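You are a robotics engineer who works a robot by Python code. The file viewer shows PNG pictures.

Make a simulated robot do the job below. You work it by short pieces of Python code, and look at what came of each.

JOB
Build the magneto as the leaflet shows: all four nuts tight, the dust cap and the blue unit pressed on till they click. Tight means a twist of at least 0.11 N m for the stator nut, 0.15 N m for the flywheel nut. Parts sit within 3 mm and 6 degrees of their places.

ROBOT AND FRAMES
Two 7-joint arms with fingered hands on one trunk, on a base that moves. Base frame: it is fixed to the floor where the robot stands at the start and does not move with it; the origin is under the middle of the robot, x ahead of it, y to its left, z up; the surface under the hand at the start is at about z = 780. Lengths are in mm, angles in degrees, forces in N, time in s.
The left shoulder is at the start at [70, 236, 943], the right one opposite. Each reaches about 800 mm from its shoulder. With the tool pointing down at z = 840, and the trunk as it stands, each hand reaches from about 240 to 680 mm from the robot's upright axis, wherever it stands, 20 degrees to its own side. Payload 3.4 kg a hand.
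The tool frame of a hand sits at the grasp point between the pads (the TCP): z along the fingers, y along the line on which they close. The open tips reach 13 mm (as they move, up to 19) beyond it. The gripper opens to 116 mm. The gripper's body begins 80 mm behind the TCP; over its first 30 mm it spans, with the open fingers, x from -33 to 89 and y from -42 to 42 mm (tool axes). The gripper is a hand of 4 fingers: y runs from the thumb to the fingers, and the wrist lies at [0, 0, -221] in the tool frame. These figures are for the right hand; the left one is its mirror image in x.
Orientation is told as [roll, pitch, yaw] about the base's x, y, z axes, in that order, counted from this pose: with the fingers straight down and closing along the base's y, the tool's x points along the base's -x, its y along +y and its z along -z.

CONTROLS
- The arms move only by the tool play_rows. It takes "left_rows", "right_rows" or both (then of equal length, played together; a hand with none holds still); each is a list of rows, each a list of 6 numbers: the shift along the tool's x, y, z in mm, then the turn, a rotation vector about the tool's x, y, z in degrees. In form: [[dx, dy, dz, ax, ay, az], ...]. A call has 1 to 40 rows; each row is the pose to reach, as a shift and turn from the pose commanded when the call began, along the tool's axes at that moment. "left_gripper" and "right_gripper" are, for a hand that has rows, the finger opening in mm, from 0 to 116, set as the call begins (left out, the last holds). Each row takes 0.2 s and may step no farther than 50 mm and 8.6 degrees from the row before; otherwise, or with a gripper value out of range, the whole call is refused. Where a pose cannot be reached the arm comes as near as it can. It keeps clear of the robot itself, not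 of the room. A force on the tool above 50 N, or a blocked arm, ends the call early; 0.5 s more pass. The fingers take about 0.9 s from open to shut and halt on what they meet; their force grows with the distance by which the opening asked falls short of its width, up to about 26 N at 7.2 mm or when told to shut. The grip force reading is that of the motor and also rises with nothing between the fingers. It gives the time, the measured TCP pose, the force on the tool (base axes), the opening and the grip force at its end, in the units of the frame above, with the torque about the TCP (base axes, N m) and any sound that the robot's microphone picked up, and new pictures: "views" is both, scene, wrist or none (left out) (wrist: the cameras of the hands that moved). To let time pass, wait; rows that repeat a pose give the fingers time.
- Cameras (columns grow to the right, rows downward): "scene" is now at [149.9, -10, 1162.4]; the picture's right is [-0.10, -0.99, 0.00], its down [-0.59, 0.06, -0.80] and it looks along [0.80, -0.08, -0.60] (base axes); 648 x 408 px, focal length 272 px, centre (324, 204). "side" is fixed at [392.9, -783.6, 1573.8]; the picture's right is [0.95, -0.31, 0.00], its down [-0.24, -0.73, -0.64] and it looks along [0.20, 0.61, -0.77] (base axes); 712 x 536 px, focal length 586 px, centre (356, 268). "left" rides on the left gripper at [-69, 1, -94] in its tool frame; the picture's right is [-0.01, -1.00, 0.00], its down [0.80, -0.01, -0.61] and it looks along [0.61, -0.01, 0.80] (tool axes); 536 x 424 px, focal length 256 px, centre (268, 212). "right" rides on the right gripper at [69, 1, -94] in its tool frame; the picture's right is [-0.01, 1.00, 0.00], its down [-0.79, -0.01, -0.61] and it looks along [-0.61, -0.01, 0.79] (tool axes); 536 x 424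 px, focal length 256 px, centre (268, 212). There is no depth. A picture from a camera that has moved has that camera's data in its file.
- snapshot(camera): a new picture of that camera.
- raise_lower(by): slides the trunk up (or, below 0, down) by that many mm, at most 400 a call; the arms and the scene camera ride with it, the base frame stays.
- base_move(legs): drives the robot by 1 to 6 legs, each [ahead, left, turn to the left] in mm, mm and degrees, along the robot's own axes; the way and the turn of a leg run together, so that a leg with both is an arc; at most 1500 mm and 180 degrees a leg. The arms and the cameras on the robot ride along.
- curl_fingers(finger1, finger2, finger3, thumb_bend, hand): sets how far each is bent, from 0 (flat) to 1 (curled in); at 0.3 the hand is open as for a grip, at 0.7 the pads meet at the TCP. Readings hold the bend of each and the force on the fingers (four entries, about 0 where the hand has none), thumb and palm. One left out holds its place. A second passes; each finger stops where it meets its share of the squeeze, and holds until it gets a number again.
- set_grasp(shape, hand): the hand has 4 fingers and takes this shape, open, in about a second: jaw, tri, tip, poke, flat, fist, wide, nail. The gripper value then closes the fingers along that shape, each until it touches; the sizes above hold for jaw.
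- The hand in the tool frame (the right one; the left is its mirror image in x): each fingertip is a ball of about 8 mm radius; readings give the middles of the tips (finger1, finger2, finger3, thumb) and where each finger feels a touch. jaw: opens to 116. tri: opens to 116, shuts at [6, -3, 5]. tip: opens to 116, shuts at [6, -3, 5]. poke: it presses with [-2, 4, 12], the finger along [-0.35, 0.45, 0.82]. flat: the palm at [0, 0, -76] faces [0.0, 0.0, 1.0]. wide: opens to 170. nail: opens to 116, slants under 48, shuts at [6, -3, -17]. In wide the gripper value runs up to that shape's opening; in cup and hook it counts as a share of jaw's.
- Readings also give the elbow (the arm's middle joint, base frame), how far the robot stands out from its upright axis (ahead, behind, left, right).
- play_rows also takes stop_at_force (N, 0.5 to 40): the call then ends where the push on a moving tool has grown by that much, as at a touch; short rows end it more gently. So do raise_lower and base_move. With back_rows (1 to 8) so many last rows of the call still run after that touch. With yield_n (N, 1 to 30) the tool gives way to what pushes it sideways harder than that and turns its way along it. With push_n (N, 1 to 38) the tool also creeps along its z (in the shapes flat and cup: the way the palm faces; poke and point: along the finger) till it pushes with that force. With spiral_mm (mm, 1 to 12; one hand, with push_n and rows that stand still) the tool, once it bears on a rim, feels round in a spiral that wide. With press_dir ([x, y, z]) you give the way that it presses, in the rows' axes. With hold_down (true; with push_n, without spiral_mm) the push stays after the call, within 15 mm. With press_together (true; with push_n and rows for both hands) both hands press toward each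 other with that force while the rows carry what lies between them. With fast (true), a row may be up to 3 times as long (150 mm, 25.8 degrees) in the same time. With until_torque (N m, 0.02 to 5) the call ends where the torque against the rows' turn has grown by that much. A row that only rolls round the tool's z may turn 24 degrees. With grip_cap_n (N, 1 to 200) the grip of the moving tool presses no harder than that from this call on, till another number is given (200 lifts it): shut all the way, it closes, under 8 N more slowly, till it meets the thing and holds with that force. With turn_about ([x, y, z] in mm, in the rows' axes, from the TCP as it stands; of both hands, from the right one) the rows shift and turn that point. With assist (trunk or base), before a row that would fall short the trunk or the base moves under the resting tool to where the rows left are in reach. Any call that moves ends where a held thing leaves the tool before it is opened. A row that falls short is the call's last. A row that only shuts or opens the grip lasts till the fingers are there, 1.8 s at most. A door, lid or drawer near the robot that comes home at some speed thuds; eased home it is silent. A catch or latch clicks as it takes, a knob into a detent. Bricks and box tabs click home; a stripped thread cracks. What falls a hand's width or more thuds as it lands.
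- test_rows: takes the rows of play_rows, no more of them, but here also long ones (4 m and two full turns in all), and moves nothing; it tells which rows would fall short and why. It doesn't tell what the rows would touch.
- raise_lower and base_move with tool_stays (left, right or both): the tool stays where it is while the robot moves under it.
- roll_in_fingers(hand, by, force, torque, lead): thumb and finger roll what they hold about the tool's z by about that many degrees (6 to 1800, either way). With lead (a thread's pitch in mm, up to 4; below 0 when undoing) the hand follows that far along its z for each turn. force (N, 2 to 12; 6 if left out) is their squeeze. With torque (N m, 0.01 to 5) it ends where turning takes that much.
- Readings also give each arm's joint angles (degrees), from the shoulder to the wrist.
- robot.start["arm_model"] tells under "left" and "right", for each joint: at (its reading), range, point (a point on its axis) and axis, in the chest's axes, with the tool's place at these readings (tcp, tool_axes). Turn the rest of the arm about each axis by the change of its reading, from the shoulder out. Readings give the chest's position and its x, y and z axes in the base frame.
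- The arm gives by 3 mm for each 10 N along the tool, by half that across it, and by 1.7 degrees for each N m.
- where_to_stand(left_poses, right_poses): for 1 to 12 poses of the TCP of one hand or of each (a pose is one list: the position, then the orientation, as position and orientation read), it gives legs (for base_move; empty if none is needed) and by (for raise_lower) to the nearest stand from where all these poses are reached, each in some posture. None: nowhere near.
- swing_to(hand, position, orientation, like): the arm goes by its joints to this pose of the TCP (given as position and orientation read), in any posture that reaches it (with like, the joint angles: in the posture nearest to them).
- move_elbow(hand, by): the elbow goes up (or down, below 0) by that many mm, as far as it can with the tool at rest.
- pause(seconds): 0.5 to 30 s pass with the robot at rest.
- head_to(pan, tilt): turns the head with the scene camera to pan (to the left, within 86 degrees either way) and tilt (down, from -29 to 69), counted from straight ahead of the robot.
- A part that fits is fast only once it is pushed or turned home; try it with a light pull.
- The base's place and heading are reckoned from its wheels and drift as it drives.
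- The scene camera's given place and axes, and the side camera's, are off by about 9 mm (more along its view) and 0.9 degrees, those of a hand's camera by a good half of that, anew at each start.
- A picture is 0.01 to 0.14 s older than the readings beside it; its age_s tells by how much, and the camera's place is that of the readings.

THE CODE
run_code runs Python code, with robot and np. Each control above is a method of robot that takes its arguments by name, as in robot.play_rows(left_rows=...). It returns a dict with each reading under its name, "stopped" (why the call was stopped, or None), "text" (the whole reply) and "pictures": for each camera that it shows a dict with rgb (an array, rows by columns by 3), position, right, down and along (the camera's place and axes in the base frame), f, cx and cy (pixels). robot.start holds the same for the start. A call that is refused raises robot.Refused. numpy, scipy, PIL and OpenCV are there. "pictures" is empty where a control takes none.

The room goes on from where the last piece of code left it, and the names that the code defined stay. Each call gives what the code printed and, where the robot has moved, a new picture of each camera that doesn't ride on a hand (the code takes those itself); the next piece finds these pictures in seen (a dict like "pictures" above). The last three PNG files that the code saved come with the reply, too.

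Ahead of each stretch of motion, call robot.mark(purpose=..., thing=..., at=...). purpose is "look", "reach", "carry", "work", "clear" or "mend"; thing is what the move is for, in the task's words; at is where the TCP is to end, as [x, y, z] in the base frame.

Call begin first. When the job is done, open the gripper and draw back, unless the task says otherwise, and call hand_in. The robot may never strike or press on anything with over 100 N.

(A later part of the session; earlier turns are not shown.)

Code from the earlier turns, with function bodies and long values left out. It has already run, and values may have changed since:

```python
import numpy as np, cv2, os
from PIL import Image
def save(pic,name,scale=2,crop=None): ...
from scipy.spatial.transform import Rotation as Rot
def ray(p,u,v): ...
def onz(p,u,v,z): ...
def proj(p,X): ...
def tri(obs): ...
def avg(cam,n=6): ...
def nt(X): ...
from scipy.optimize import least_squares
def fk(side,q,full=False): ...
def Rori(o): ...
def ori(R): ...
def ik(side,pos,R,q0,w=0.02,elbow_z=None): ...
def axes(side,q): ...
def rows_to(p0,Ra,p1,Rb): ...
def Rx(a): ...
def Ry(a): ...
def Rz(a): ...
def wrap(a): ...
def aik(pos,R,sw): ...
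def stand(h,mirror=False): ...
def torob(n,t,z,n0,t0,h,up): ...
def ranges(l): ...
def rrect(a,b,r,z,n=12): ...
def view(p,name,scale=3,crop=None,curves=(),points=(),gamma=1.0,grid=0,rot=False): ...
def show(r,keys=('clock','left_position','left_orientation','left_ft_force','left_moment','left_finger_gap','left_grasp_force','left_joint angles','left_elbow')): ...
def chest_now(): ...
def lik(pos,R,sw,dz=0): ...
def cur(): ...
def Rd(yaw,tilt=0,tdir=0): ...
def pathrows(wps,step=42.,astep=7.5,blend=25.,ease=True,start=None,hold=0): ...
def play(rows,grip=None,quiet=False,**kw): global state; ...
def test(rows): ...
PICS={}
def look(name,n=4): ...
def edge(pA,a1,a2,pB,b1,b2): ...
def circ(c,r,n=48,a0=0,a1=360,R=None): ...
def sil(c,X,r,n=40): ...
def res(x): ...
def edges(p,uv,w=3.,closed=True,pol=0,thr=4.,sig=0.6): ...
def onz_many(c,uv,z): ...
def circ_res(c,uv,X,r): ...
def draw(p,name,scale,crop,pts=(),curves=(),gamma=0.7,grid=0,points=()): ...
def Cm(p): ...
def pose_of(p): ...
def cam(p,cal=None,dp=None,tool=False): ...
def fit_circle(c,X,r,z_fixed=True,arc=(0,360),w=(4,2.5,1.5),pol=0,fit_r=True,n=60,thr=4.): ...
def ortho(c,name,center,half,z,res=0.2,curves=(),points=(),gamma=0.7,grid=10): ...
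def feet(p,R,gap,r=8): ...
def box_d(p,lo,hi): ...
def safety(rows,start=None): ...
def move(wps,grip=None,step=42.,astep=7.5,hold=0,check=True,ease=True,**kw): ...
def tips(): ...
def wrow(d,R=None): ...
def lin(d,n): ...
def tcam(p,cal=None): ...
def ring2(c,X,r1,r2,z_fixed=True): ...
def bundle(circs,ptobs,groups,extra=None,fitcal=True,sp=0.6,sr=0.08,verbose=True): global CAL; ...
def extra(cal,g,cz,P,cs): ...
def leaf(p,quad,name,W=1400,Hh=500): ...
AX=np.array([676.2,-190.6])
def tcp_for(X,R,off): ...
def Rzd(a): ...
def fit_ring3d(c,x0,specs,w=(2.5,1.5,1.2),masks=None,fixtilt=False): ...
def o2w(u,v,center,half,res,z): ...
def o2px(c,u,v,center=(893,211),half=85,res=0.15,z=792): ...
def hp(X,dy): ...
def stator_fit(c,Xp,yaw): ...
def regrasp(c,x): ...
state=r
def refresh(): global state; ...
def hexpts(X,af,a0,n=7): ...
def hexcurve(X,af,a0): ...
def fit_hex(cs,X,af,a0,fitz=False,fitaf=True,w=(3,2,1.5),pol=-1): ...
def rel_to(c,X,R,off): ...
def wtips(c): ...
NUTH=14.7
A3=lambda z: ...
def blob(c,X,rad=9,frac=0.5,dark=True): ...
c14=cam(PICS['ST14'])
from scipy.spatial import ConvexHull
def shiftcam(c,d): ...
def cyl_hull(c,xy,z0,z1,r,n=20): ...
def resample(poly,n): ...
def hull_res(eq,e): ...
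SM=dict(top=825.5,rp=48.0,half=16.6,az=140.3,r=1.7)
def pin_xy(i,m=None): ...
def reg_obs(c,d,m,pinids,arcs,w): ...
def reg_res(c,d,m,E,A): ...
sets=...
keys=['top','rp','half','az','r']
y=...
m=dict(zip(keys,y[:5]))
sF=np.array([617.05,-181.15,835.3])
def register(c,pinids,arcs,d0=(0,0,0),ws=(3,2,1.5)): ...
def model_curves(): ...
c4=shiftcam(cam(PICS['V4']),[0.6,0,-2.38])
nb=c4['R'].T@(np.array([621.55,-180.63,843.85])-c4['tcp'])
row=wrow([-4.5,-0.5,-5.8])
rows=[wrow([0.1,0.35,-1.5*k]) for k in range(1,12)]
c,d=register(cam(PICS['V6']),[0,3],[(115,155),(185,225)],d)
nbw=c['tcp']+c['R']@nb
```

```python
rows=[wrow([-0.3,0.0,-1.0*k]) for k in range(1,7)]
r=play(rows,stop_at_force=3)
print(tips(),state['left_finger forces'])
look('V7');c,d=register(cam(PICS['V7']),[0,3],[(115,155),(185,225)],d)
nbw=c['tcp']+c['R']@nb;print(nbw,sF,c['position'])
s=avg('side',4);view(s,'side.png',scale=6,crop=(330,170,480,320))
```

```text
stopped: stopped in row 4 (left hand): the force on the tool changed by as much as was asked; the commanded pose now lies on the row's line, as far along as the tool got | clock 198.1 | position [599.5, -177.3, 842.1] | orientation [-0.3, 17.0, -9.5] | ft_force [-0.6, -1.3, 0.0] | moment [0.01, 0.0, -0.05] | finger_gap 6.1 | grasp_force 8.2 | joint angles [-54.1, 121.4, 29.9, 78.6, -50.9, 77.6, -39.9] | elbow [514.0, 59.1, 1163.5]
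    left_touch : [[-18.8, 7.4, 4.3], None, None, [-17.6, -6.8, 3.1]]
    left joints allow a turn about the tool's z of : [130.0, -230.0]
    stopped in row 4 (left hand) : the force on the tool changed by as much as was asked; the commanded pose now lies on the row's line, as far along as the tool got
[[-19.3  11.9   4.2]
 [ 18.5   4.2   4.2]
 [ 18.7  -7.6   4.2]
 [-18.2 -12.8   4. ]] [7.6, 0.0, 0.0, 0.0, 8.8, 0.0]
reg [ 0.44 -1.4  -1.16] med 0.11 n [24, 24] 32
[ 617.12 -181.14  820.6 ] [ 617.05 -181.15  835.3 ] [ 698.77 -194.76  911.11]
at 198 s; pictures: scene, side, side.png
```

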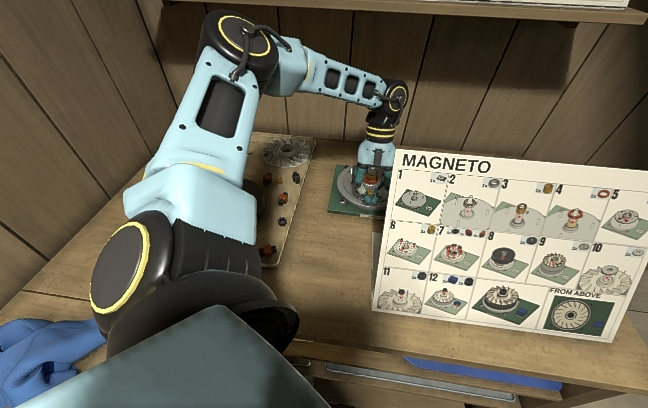

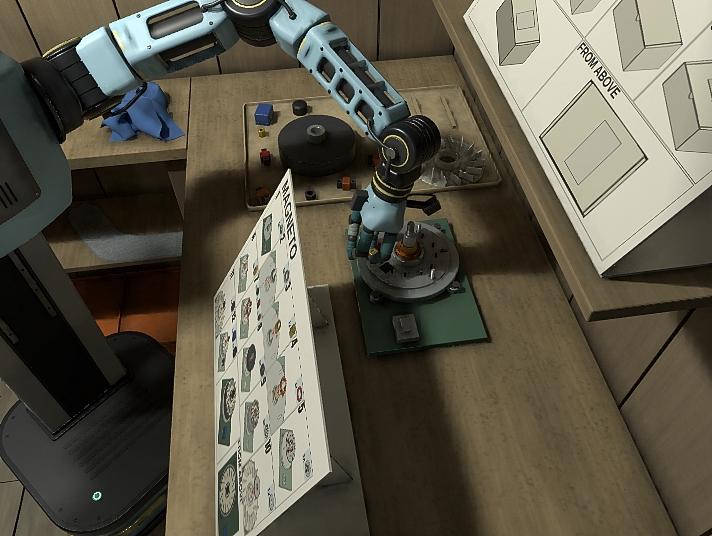

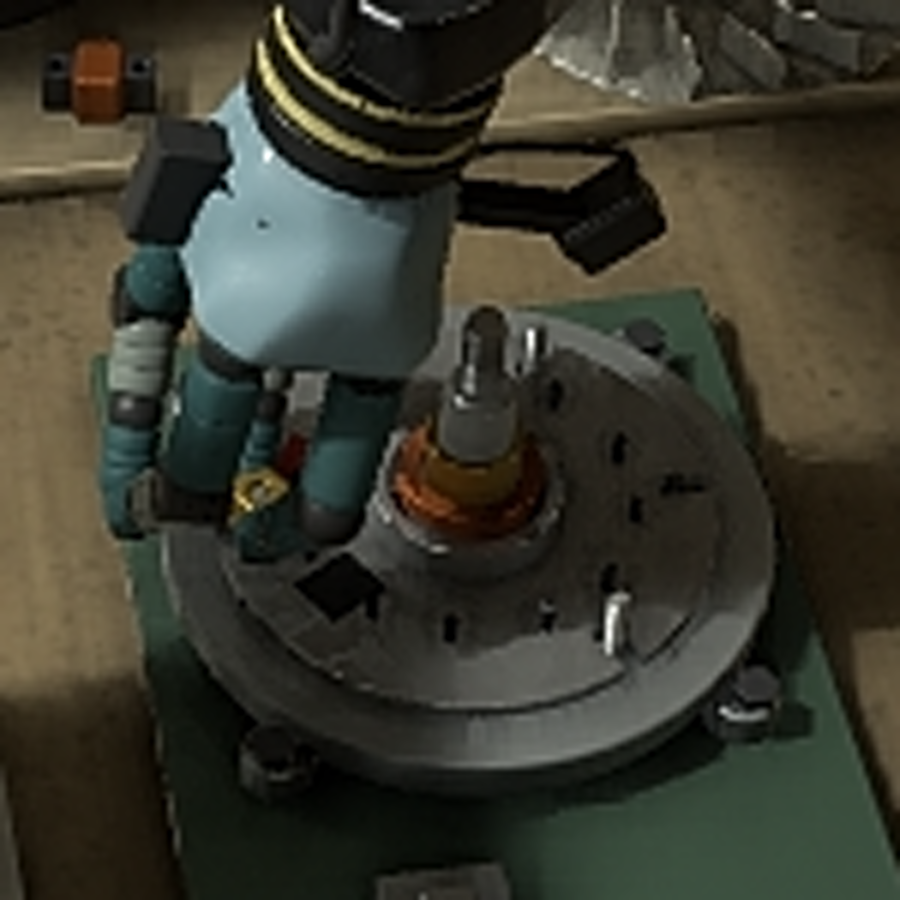

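```python
OFFN=np.array([-18.7,0.0,4.3])
R_=Rd(-9.7)
g=rel_to(c,[sF[0],sF[1],831.8],R_,OFFN);print(g)
robot.mark(purpose='work',thing='brass stator nut (screw down)',at=[float(v) for v in g])
rows=[[0,0,0,0,0,0]]+pathrows([(g,R_)])
r=play(rows+[rows[-1]],grip=23)
look('V8');c,d=register(cam(PICS['V8']),[0,1,2,3],[(115,155),(185,225)],d)
TT=wtips(c);print(TT.round(1),(TT[0]+TT[3])/2)
print(fit_hex([c],[sF[0],sF[1],834.5],13.2,20.3))
view(c,'v8.png',scale=5,crop=(150,80,390,270),curves=[hexcurve([sF[0],sF[1],834.5],13.2,20.3),circ(sF,2.2),hexcurve([sF[0],sF[1],819.8],13.2,20.3)]+model_curves(),gamma=0.8)
```

```text
[ 597.78 -176.73  837.15]
stopped: None | clock 200.2 | position [597.1, -178.2, 838.1] | orientation [0.0, 0.0, -9.4] | ft_force [-0.3, 0.1, 0.2] | moment [0.02, 0.03, 0.0] | finger_gap 22.2 | grasp_force 0.0 | joint angles [-40.7, 118.0, 21.1, 97.8, -70.7, 65.6, -22.4] | elbow [504.8, 90.6, 1179.3]
    left joints allow a turn about the tool's z of : [150.0, -210.0]
reg [ 0.66 -0.88 -1.6 ] med 0.2 n [24, 20, 23, 24] 33
[[ 620.  -163.4  831. ]
 [ 581.6 -157.2  831.4]
 [ 576.4 -194.2  831.5]
 [ 612.5 -201.4  831.2]] [ 616.23 -182.4   831.09]
(array([ 616.82, -181.24,  834.5 ,   12.77,   19.48]), 0.05, 42)
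at 200 s; pictures: scene, side, v8.png
```

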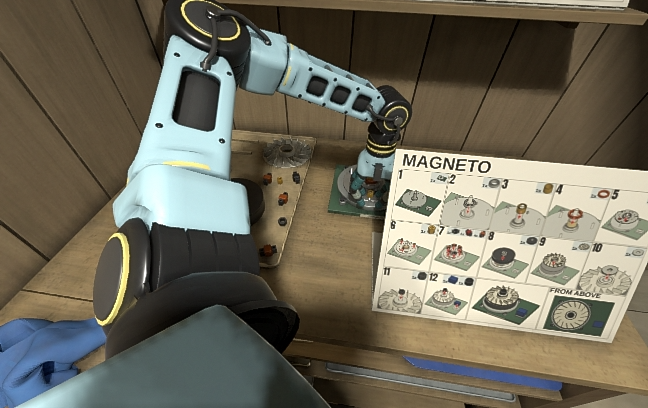

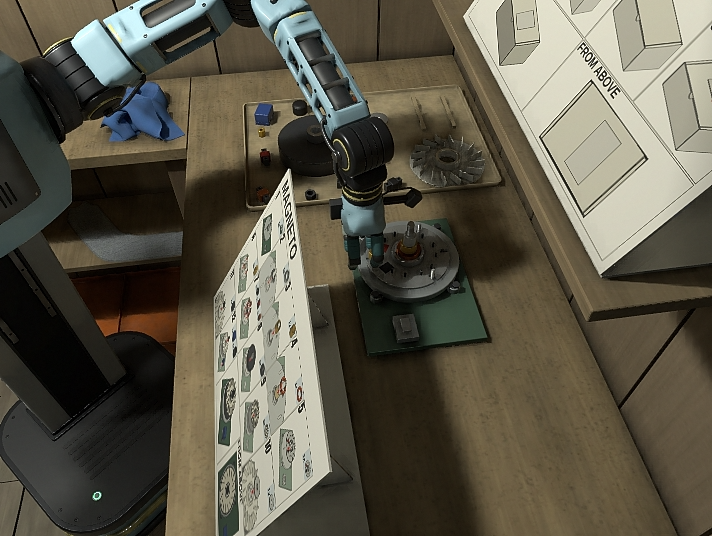

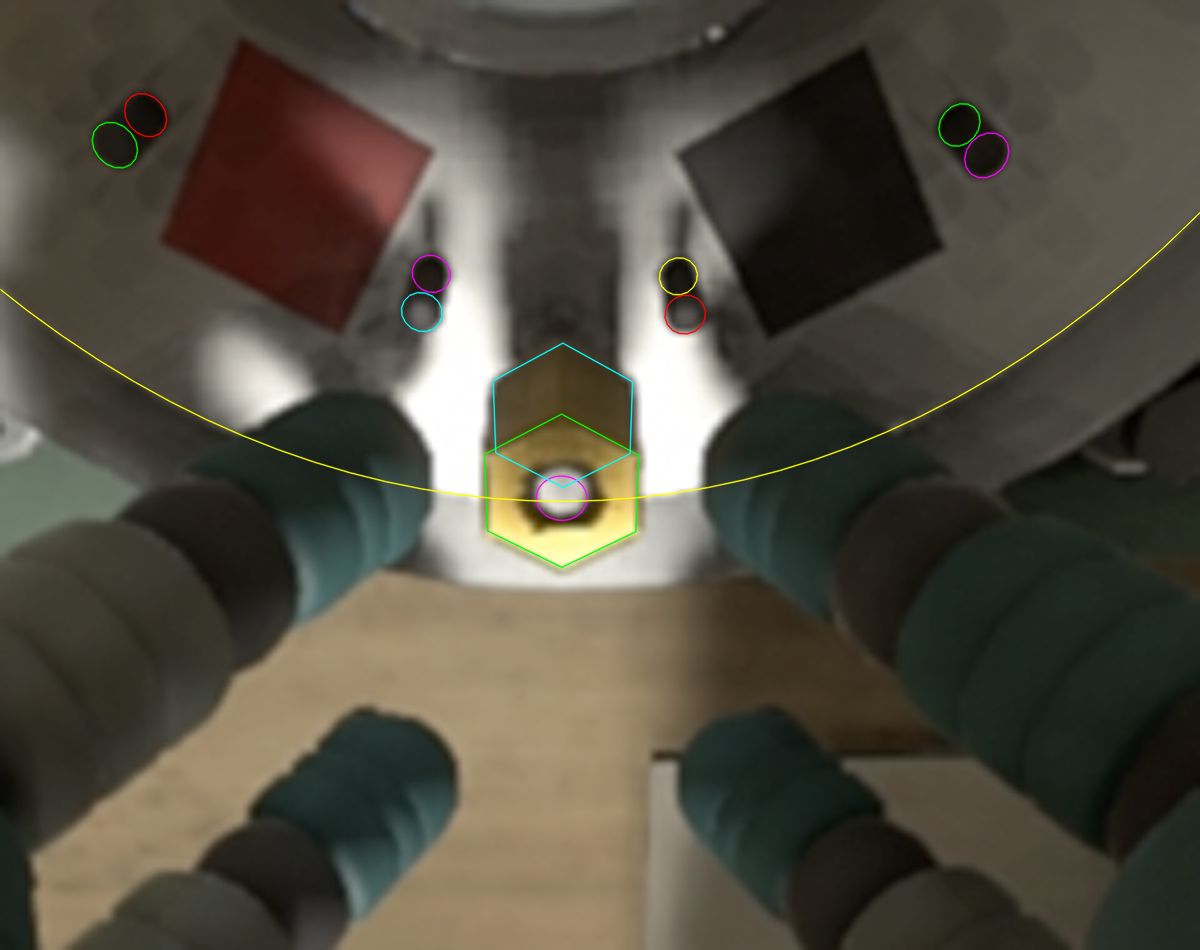

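```python
p0=cur()[0];t0=state['clock']
r=robot.roll_in_fingers(hand='left',by=12,force=5); state=r
print(r['text'])
look('V9');c,d=register(cam(PICS['V9']),[0,1,2,3],[(115,155),(185,225)],d)
TT=wtips(c);print(TT.round(1),(TT[0]+TT[3])/2)
h_=fit_hex([c],[sF[0],sF[1],834.3],12.9,12);print(h_)
view(c,'v9.png',scale=5,crop=(150,80,390,270),curves=[hexcurve(h_[0][:3],*h_[0][3:]),circ(sF,2.2)]+model_curves(),gamma=0.8)
```

```text
clock: 205.5
left_position: [597.3, -177.9, 837.8]
left_orientation: [0.3, -0.2, -21.5]
left_ft_force: [0.4, -0.5, 0.5]
left_mean force: [-0.33, 1.46, 0.2]
left_moment: [0.01, 0.01, 0.01]
left_finger_gap: 12.7
left_grasp_force: 0.0
left_shape: tip
left_bend: [0.62, 0.69, 0.69, 0.65]
left_finger forces: [0.0, 0.1, 0.0, 0.1, 0.0, 0.0]
left_fingertips: [[-19.2, 18.8, 5.2], [18.6, 9.5, 3.5], [19.0, -9.8, 3.6], [-18.2, -14.4, 3.4]]
left_joint angles: [-39.6, 119.2, 19.3, 98.0, -69.6, 64.7, -34.7]
left_elbow: [508.2, 87.6, 1180.0]
right_position: [34.6, -469.3, 1201.2]
right_orientation: [0.0, 0.0, -58.6]
right_ft_force: [0.5, 0.7, 0.0]
right_mean force: [0.08, -0.13, 0.19]
right_moment: [0.0, 0.01, -0.03]
right_finger_gap: 115.9
right_grasp_force: 0.0
right_shape: jaw
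right_bend: [0.3, 0.3, 0.3, 0.3]
right_finger forces: [0.0, 0.1, 0.1, 0.0, 0.0, 0.0]
right_fingertips: [[19.3, 66.3, 5.4], [-19.5, 66.5, 4.8], [-19.0, -65.9, 5.1], [19.4, -66.3, 4.7]]
right_joint angles: [147.5, 39.5, -109.2, 81.1, -49.1, 115.3, 133.4]
right_elbow: [-220.9, -376.2, 1273.7]
trunk travel left (down, up): [-597.0, 343.0]
robot x, y, heading: [8.4, -3.8, -58.6]
stands out: [539.0, 263.0, 542.0, 462.0]
chest position: [11.2, -4.3, 1089.6]
chest axes: [[0.5215, -0.8533, -0.0024], [0.8533, 0.5215, -0.0007], [0.0018, -0.0017, 1.0]]
head pan, tilt: [58.1, 45.1]
fingers rolled: 12.0
strokes: 1
reg [-0.03  0.15 -1.91] med 0.11 n [24, 24, 23, 24] 24
[[ 622.9 -168.1  830.9]
 [ 584.3 -162.9  832.4]
 [ 576.9 -180.7  832.2]
 [ 609.8 -198.6  832.5]] [ 616.37 -183.33  831.7 ]
(array([ 616.62, -181.02,  834.3 ,   13.31,   10.92]), 0.06, 43)
at 206 s; pictures: scene, side, v9.png
```

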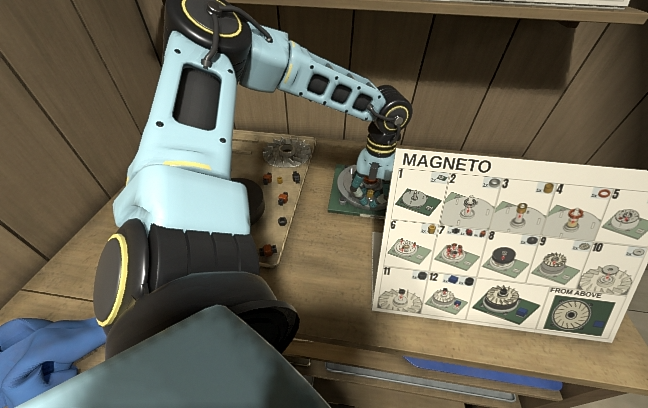

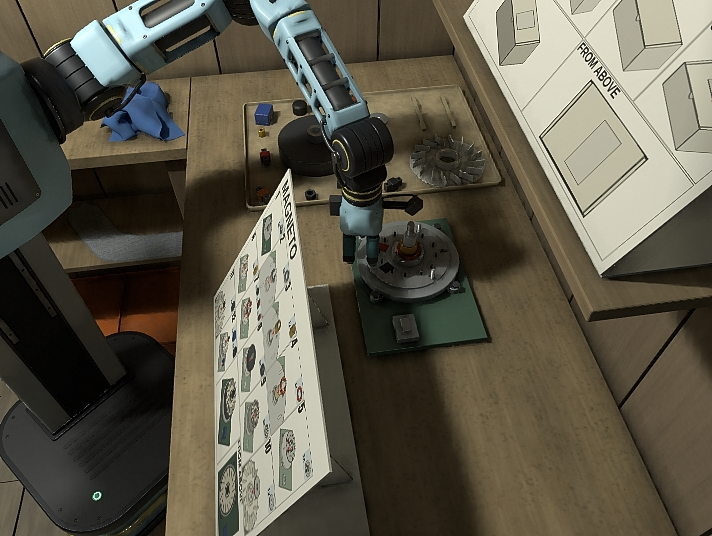

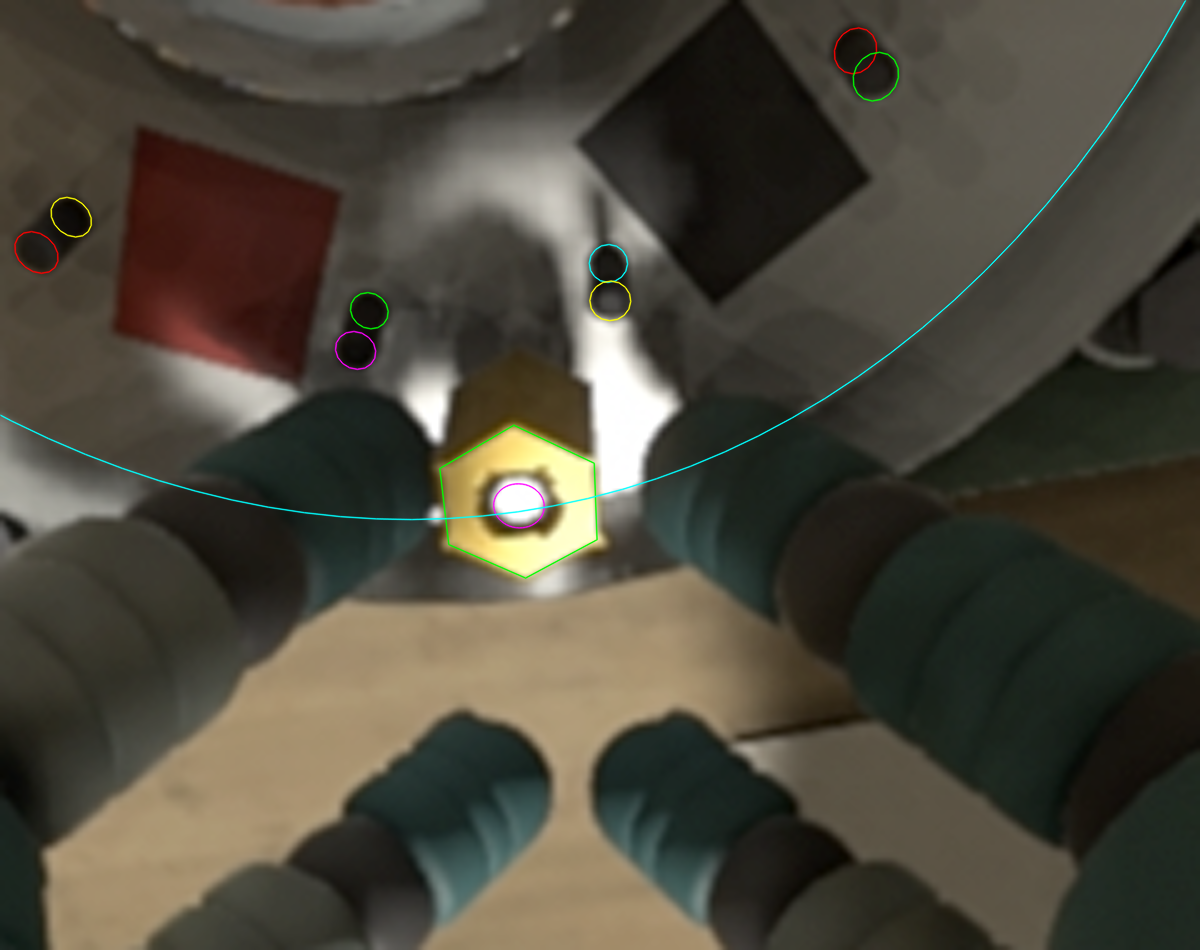

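```python
PIN_N=np.array([-18.7,0.3,4.3]);PIN_F=np.array([19.0,0.0,4.3])
def yawnow(): return state['left_orientation'][2]
def rollrows(a,shift=(0,0,0),mx=24.):
    n=int(np.ceil(abs(a)/mx-1e-6));return [[float(shift[0]),float(shift[1]),float(shift[2]),0,0,float(a*k/n)] for k in range(1,n+1)]
def about(off): return [float(off[0]),float(off[1]),0.]
def shaft_torque(X,r=None):
    r=r or state;F=np.array(r['left_ft_force']);M=np.array(r['left_moment']);return (M+np.cross((np.array(r['left_position'])-X)/1000,F))[2]
def backswing(c,X,off,zt,psi,gap=23,lift=3.):
    """open, centre the pinch on X (as seen in c), swing back to yaw psi, sink to tip height zt"""
    p0,Ra=cur();pw=c['tcp']+c['R']@off;dw=np.array([X[0],X[1],zt])-pw;s_=Ra.T@dw
    a=-((psi-yawnow()+180)%360-180)
    up=s_+[0,0,-lift]
    rows=[[0]*6,[*map(float,up),0,0,0]]+rollrows(a,up)+[[*map(float,s_),0,0,float(a)]]
    return rows
rows=backswing(c,sF,PIN_N,833.8,41.)
print(np.round(rows,1))
try: print(robot.test_rows(left_rows=rows,turn_about=about(PIN_N))['text'])
except Exception as e: print(e)
r=play(rows,grip=23,turn_about=about(PIN_N))
look('V10');c,d=register(cam(PICS['V10']),[0,1,2,11],[(100,155)],d)
TT=wtips(c);print(TT.round(1),(TT[0]+TT[3])/2, c['tcp']+c['R']@PIN_N)
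h_=fit_hex([c],[sF[0],sF[1],834.3],12.9,11);print(h_)
view(c,'v10.png',scale=2,curves=[hexcurve(h_[0][:3],*h_[0][3:]),circ(sF,2.2)]+model_curves(),gamma=0.7)
```

```text
[[  0.    0.    0.    0.    0.    0. ]
 [  0.2   4.2  -5.1   0.    0.    0. ]
 [  0.2   4.2  -5.1   0.    0.  -20.8]
 [  0.2   4.2  -5.1   0.    0.  -41.7]
 [  0.2   4.2  -5.1   0.    0.  -62.5]
 [  0.2   4.2  -2.1   0.    0.  -62.5]]
every row is in reach
left fingertips at the last pose, as now bent (base frame): [[604.0, -166.0, 835.0], [582.0, -198.0, 836.0], [594.0, -213.0, 836.0], [625.0, -192.0, 836.0]]
Traceback (most recent call last):
  File "code100", line 19, in <module>
    r=play(rows,grip=23,turn_about=about(PIN_N))
  File "code13", line 27, in play
    r=robot.play_rows(left_rows=rows,**kw);state=r
Refused: row 3 steps farther than a row can; nothing moved
at 206 s; pictures: scene, side
```

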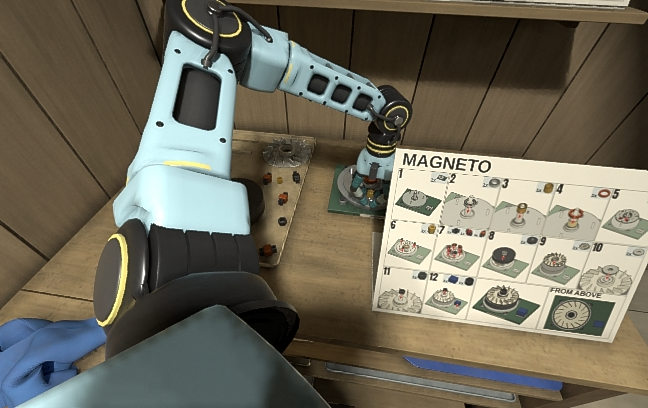

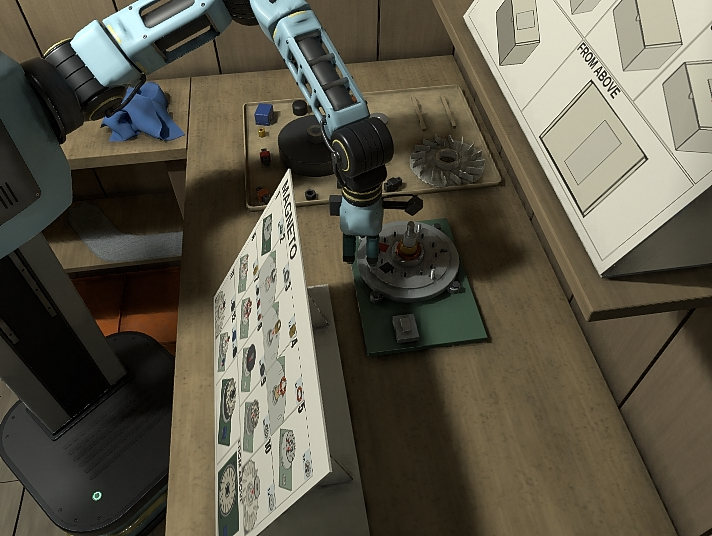

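```python
def backswing(c,X,off,zt,psi,lift=3.,mx=20.,wait=1):
    p0,Ra=cur();pw=c['tcp']+c['R']@off;dw=np.array([X[0],X[1],zt])-pw;s_=Ra.T@dw
    a=-((psi-yawnow()+180)%360-180)
    up=s_+[0,0,-lift];n=max(int(np.ceil(abs(a)/mx)),1)
    rows=[[0.]*6]*wait+[[*map(float,up),0,0,float(a*0.03)]]+[[*map(float,up),0,0,float(a*k/n)] for k in range(1,n+1)]+[[*map(float,s_),0,0,float(a)]]
    return rows
rows=backswing(c,sF,PIN_N,833.8,41.)
r=play(rows,grip=23,turn_about=about(PIN_N),fast=True)
look('V10');c,d=register(cam(PICS['V10']),[0,1,2,11],[(100,155)],d)
TT=wtips(c);print(TT.round(1),(TT[0]+TT[3])/2, c['tcp']+c['R']@PIN_N)
h_=fit_hex([c],[sF[0],sF[1],834.3],12.9,11);print(h_)
view(c,'v10.png',scale=2,curves=[hexcurve(h_[0][:3],*h_[0][3:]),circ(sF,2.2)]+model_curves(),gamma=0.7)
```

```text
stopped: None | clock 207.7 | position [603.0, -193.9, 839.0] | orientation [-0.2, -0.1, 40.9] | ft_force [0.4, -0.1, 2.0] | moment [0.0, -0.05, -0.05] | finger_gap 23.6 | grasp_force 0.1 | joint angles [-40.2, 127.5, 14.7, 94.3, -60.4, 59.5, 23.8] | elbow [496.2, 56.7, 1205.1]
    left_touch : [None, None, None, [-19.5, -17.5, 10.6]]
    left joints allow a turn about the tool's z of : [200.0, -160.0]
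reg [ 1.24 -1.08 -0.94] med 0.22 n [23, 22, 9, 0] 17
[[ 605.5 -167.5  832.9]
 [ 576.2 -191.3  833.7]
 [ 602.  -220.7  833.4]
 [ 629.6 -196.7  834.5]] [ 617.58 -182.08  833.73] [ 617.25 -181.77  833.87]
(array([ 616.65, -181.39,  834.3 ,   13.87,   11.08]), 0.04, 25)
at 208 s; pictures: scene, side, v10.png
```

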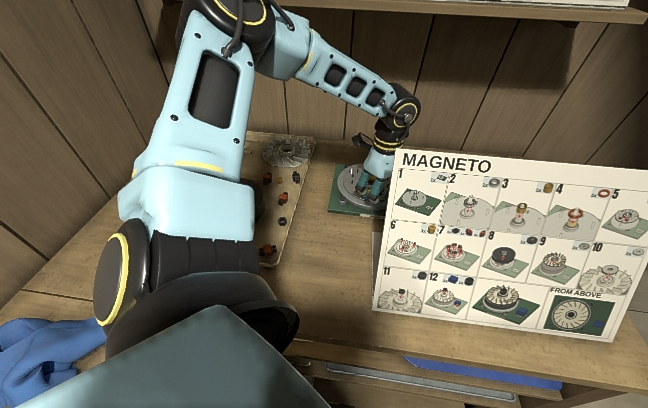

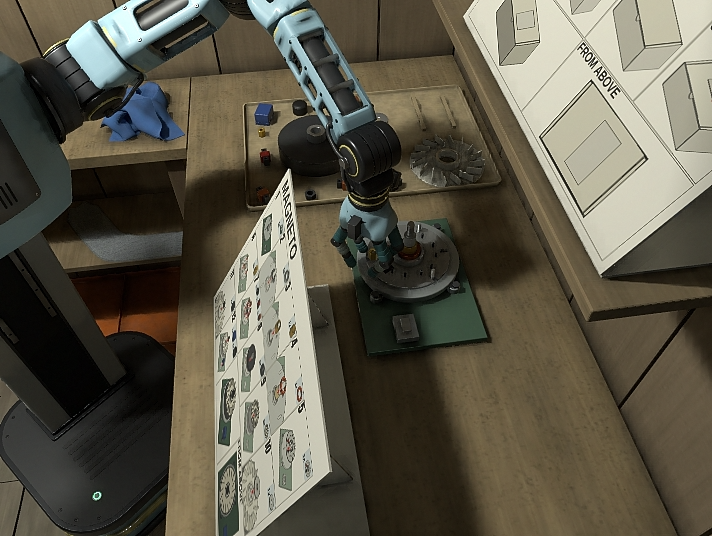

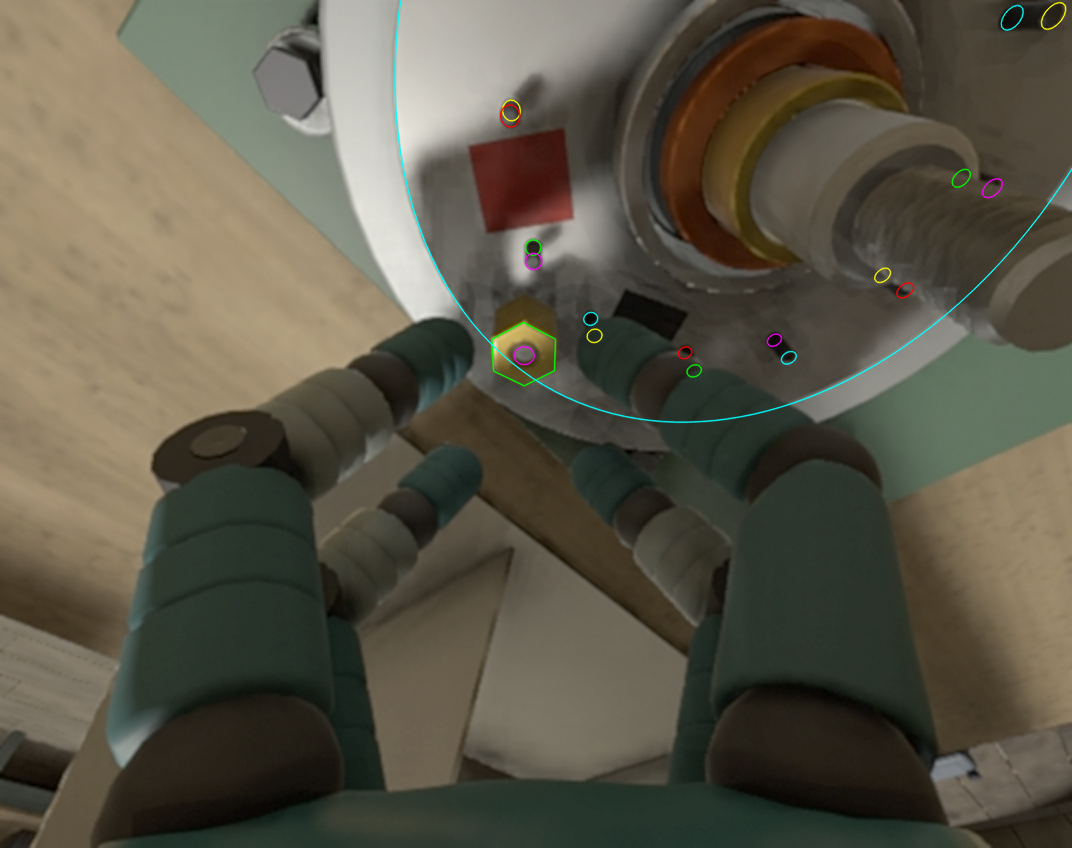

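```python
def turnrows(a,shift=(0,0,0),dz=0.,mx=8.5,wait=1):
    n=int(np.ceil(abs(a)/mx-1e-6));s_=np.array(shift,float)
    return [[*map(float,s_),0,0,0]]*wait+[[float(s_[0]),float(s_[1]),float(s_[2]+dz*k/n),0,0,float(a*k/n)] for k in range(1,n+1)]
rows=turnrows(110.5,(0,0.5,-0.8),0.3,wait=2)
r=play(rows,grip=0,grip_cap_n=10,turn_about=about(PIN_N),until_torque=0.1)
print(state['left_finger forces'],shaft_torque(sF))
look('V11');c,d=register(cam(PICS['V11']),[2,3,4,5],[(185,250)],d)
TT=wtips(c);print(TT.round(1),(TT[0]+TT[3])/2, c['tcp']+c['R']@PIN_N)
h_=fit_hex([c],[sF[0],sF[1],834.3],12.9,yawnow()+90);print(h_)
view(c,'v11.png',scale=4,crop=(100,50,400,280),curves=[hexcurve(h_[0][:3],*h_[0][3:]),circ(sF,2.2)]+model_curves(),gamma=0.7)
```

```text
stopped: None | clock 216.2 | position [610.1, -162.3, 840.4] | orientation [0.0, 0.2, -69.9] | ft_force [3.1, 2.2, -0.2] | moment [0.01, -0.01, 0.09] | finger_gap 8.5 | grasp_force 10.1 | joint angles [-38.9, 114.1, 21.0, 97.2, -72.9, 68.4, -85.1] | elbow [506.4, 106.8, 1170.2]
    left_touch : [[-18.8, 7.2, 4.0], None, None, [-18.2, -7.5, 3.7]]
    left joints allow a turn about the tool's z of : [90.0, -280.0]
[10.3, 0.0, 0.0, 0.0, 7.2, 0.1] 0.01627500000000015
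reg [-0.38 -0.35 -2.76] med 0.21 n [24, 23, 0, 0] 13
[[ 628.6 -176.1  833.8]
 [ 609.2 -143.3  833.1]
 [ 599.  -147.6  834.3]
 [ 604.9 -186.   833.3]] [ 616.74 -181.03  833.54] [ 617.3  -180.67  833.2 ]
(array([ 617.04, -181.47,  834.3 ,   13.76,   23.75]), 0.04, 30)
at 216 s; pictures: scene, side, v11.png
```

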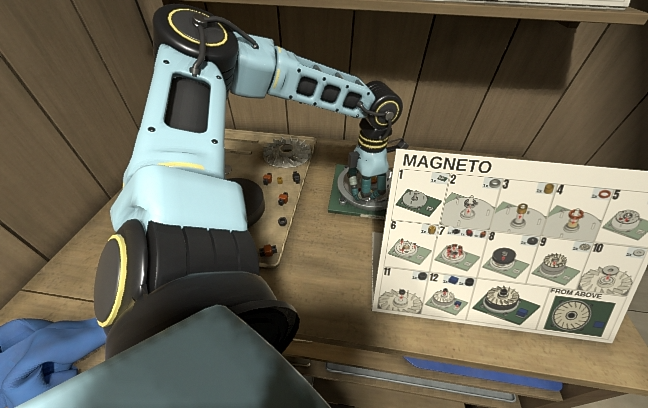

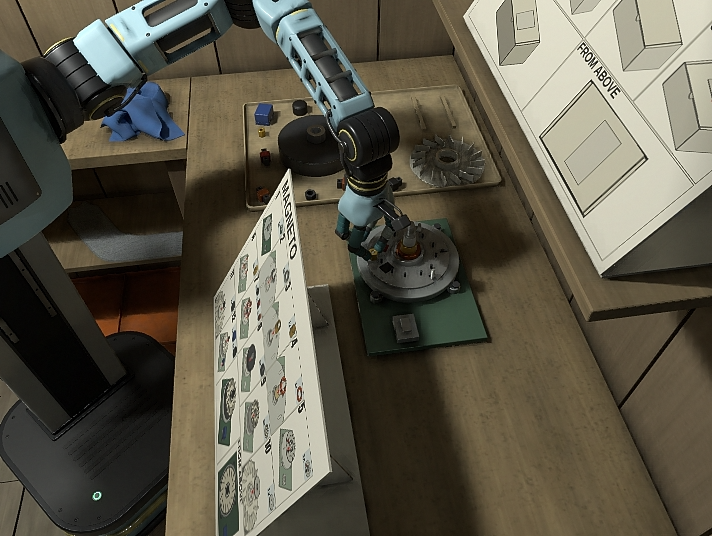

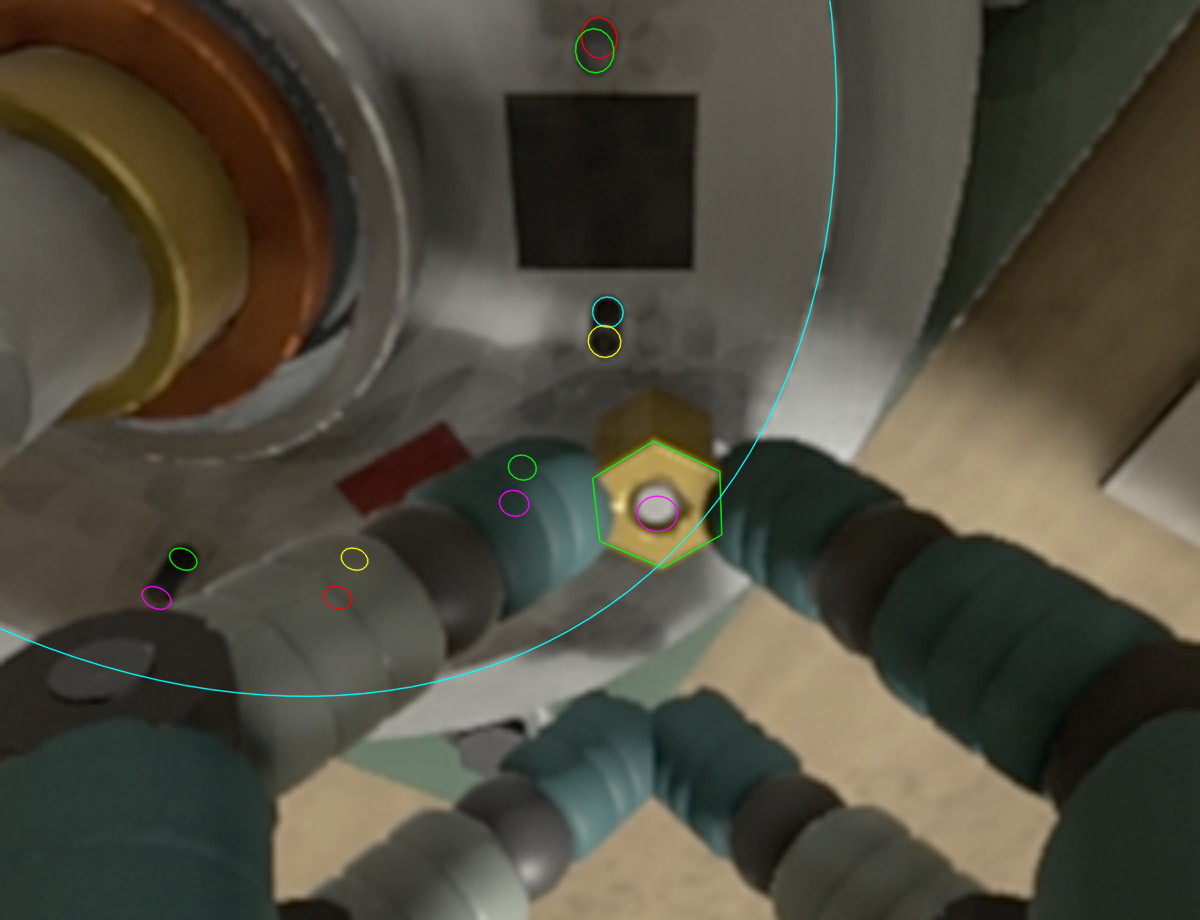

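```python
def vis_pins(c,margin=12):
    """pins in the picture that are not hidden by fingers or shaft (rough test)"""
    ids=[]
    for i in range(12):
        X_=np.r_[pin_xy(i),821.];u,v=proj(c,X_)
        if not(margin<u<536-margin and margin<v<424-margin): continue
        if (X_-c['position'])@c['along']<10: continue
        if v>148+0.0*abs(u-268): continue
        o=c['position'];ts=np.linspace(0,1,60)[:,None];L=o+(X_-o)*ts;rr=np.hypot(L[:,0]-AX[0],L[:,1]-AX[1]);zz=L[:,2]
        lim=np.where(zz<830,29,np.where(zz<837,23,np.where(zz<851,16,np.where(zz<872,13,np.where(zz<898,9,0)))))
        if (rr<lim).any(): continue
        ids.append(i)
    return ids
def vis_arcs(c):
    az=np.arange(0,360,5.);X_=np.array([A3(816.2)+71.2*np.array([np.cos(np.radians(a)),np.sin(np.radians(a)),0]) for a in az]);uv=proj(c,X_)
    ok=(uv[:,0]>8)&(uv[:,0]<528)&(uv[:,1]>8)&(uv[:,1]<150)&((X_-c['position'])@c['along']>10)
    for a0 in (170.3,50.3,290.3,350.3): ok&=np.abs((az-a0+180)%360-180)>7
    arcs=[];i=0
    while i<len(az):
        if ok[i]:
            j=i
            while j+1<len(az) and ok[j+1]: j+=1
            if j-i>=2: arcs.append((az[i],az[j]))
            i=j+1
        else: i+=1
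    return arcs
def autoreg(name,d0):
    c0=cam(PICS[name]);c1=shiftcam(c0,d0);return register(c0,vis_pins(c1),vis_arcs(c1),d0)
def nut_state(c,X,z,a):
    x,res,n=fit_hex([c],[X[0],X[1],z],13.1,a,fitaf=True)
    o=c['position'];v=x[:3]-o;t=((np.array(X[:2])-o[:2])@v[:2])/(v[:2]@v[:2]);Q=o+v*t
    return Q[2],x[4]%60,np.hypot(*(Q[:2]-X[:2])),res
def nut_cycle(X,off,psic,zt,name,amp=60,cap=10,ut=0.1,pitch=1.0):
    global c,d,NZ,NA
    psi=psic+amp-((psic+amp+90-NA)%60 if (psic+amp+90-NA)%60<52 else 0)
    t0=state['clock']
    r=play(backswing(c,X,off,zt,psi),grip=23,turn_about=about(off),fast=True,quiet=True)
    look(name+'a');c,d=autoreg(name+'a',d);z_,a_,e_,res=nut_state(c,X,NZ,NA);pw=c['tcp']+c['R']@off
    print('back t %.1f yaw %.1f pinch'%(state['clock']-t0,yawnow()),(pw-np.r_[X[:2],0]).round(1),'nut top %.1f flats %.1f (exp %.1f) off %.1f res %.2f'%(z_,a_,NA%60,e_,res),'F',state['left_ft_force'],state['left_finger forces'],r['stopped'])
    NZ=0.5*(NZ+z_);t0=state['clock']
    s_=c['R'].T@(np.array([X[0],X[1],zt])-pw)*0.7
    a=(yawnow()-(psic-amp)+180)%360-180;y0=yawnow()
    r=play(turnrows(a,s_,pitch*a/360),grip=0,grip_cap_n=cap,turn_about=about(off),until_torque=ut,quiet=True)
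    look(name+'b');c,d=autoreg(name+'b',d);NA=(a_-((y0-yawnow()+180)%360-180))%60
    print('turn t %.1f yaw %.1f torque %.3f'%(state['clock']-t0,yawnow(),shaft_torque(X)),'F',state['left_ft_force'],'M',state['left_moment'],state['left_finger forces'],r['stopped'])
    return r
NZ=834.0;NA=23.7
for k in range(2):
    r=nut_cycle(sF,PIN_N,-9.7,834.5,'W%d'%k)
    if r['stopped']: break
c_=shiftcam(cam(PICS['W%da'%k]),d)
Image.fromarray(np.hstack([view(cam(PICS[n_]),None,scale=5,crop=(200,110,330,230),gamma=0.7) for n_ in ('V10','W%da'%k)])).save('w.png')
```

```text
reg [-0.52  0.28 -1.48] med 0.2 n [20, 24, 19] 22
back t 3.8 yaw 50.6 pinch [ -3.    0.9 836.1] nut top 837.2 flats 22.2 (exp 23.7) off 1.8 res 0.03 F [0.5, -0.5, 1.8] [0.1, 0.0, 0.0, 0.0, 2.0, 0.0] None
reg [-2.61  0.22 -2.89] med 0.34 n [24, 21] 23
turn t 4.4 yaw -69.8 torque 0.060 F [1.1, 0.2, -0.3] M [0.07, 0.0, 0.08] [3.5, 0.1, 0.0, 0.1, 2.2, 0.0] None
reg [-1.29 -0.07 -4.04] med 0.53 n [21, 19, 2] 36
back t 3.2 yaw 50.5 pinch [ -0.5  -0.5 833.9] nut top 835.0 flats 21.5 (exp 21.8) off 1.9 res 0.04 F [-0.1, 0.3, -0.4] [0.0, 0.0, 0.1, 0.1, 0.0, 0.0] None
reg [-1.96 -0.37 -3.53] med 0.3 n [24, 19] 24
turn t 5.4 yaw -70.2 torque 0.038 F [-2.9, 2.2, 4.4] M [-0.05, 0.0, 0.0] [4.6, 0.1, 0.1, 0.1, 6.1, 0.0] None
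at 233 s; pictures: scene, side, w.png
```

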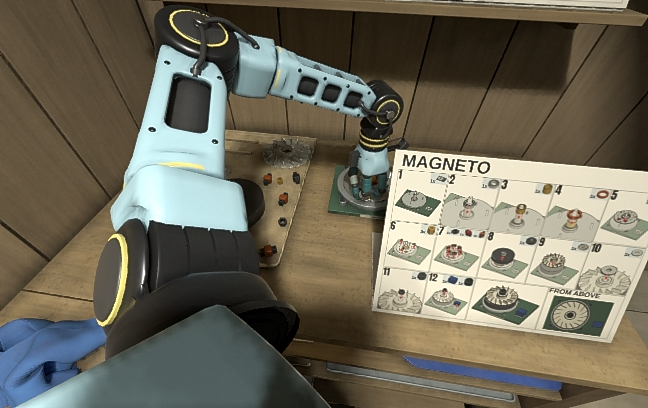

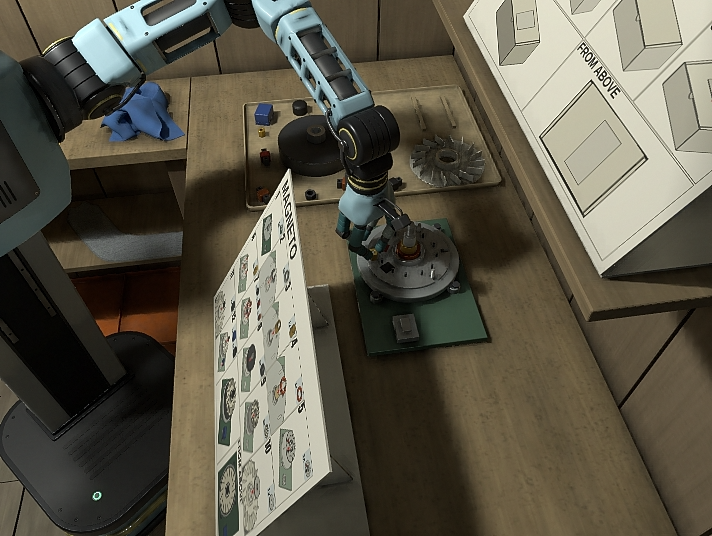

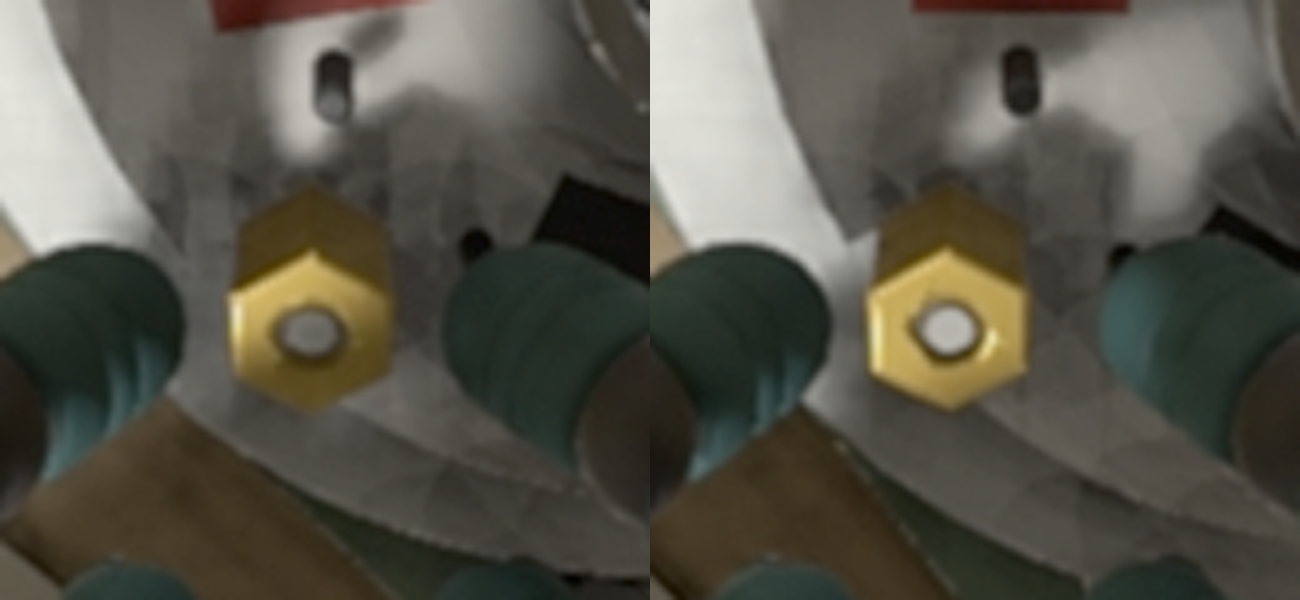

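```python
def strip(names,file,crop=(220,130,310,220),scale=8):
    ims=[view(cam(PICS[n_]),None,scale=scale,crop=crop,gamma=0.7) for n_ in names]
    for im,n_ in zip(ims,names): cv2.putText(im,n_,(5,20),0,0.7,(255,255,0),2)
    k=3 if len(ims)>3 else len(ims)
    while len(ims)%k: ims.append(np.zeros_like(ims[0]))
    Image.fromarray(np.vstack([np.hstack(ims[i:i+k]) for i in range(0,len(ims),k)])).save(file)
strip(['V8','V11','W0a','W0b','W1a','W1b'],'w.png',scale=5)
view(c,'w2.png',scale=4,crop=(100,20,400,280),curves=[circ(sF,2.2)]+model_curves(),gamma=0.7)
print(state['left_touch'] if 'left_touch' in state else None, tips())
```

```text
[[-19.3, 6.8, 5.9], None, None, [-17.5, -7.0, 5.9]] [[-18.3  12.1   4. ]
 [ 18.7   6.6   4.7]
 [ 18.2  -4.2   3.8]
 [-18.6 -12.5   4.2]]
at 233 s; pictures: w.png, w2.png
```

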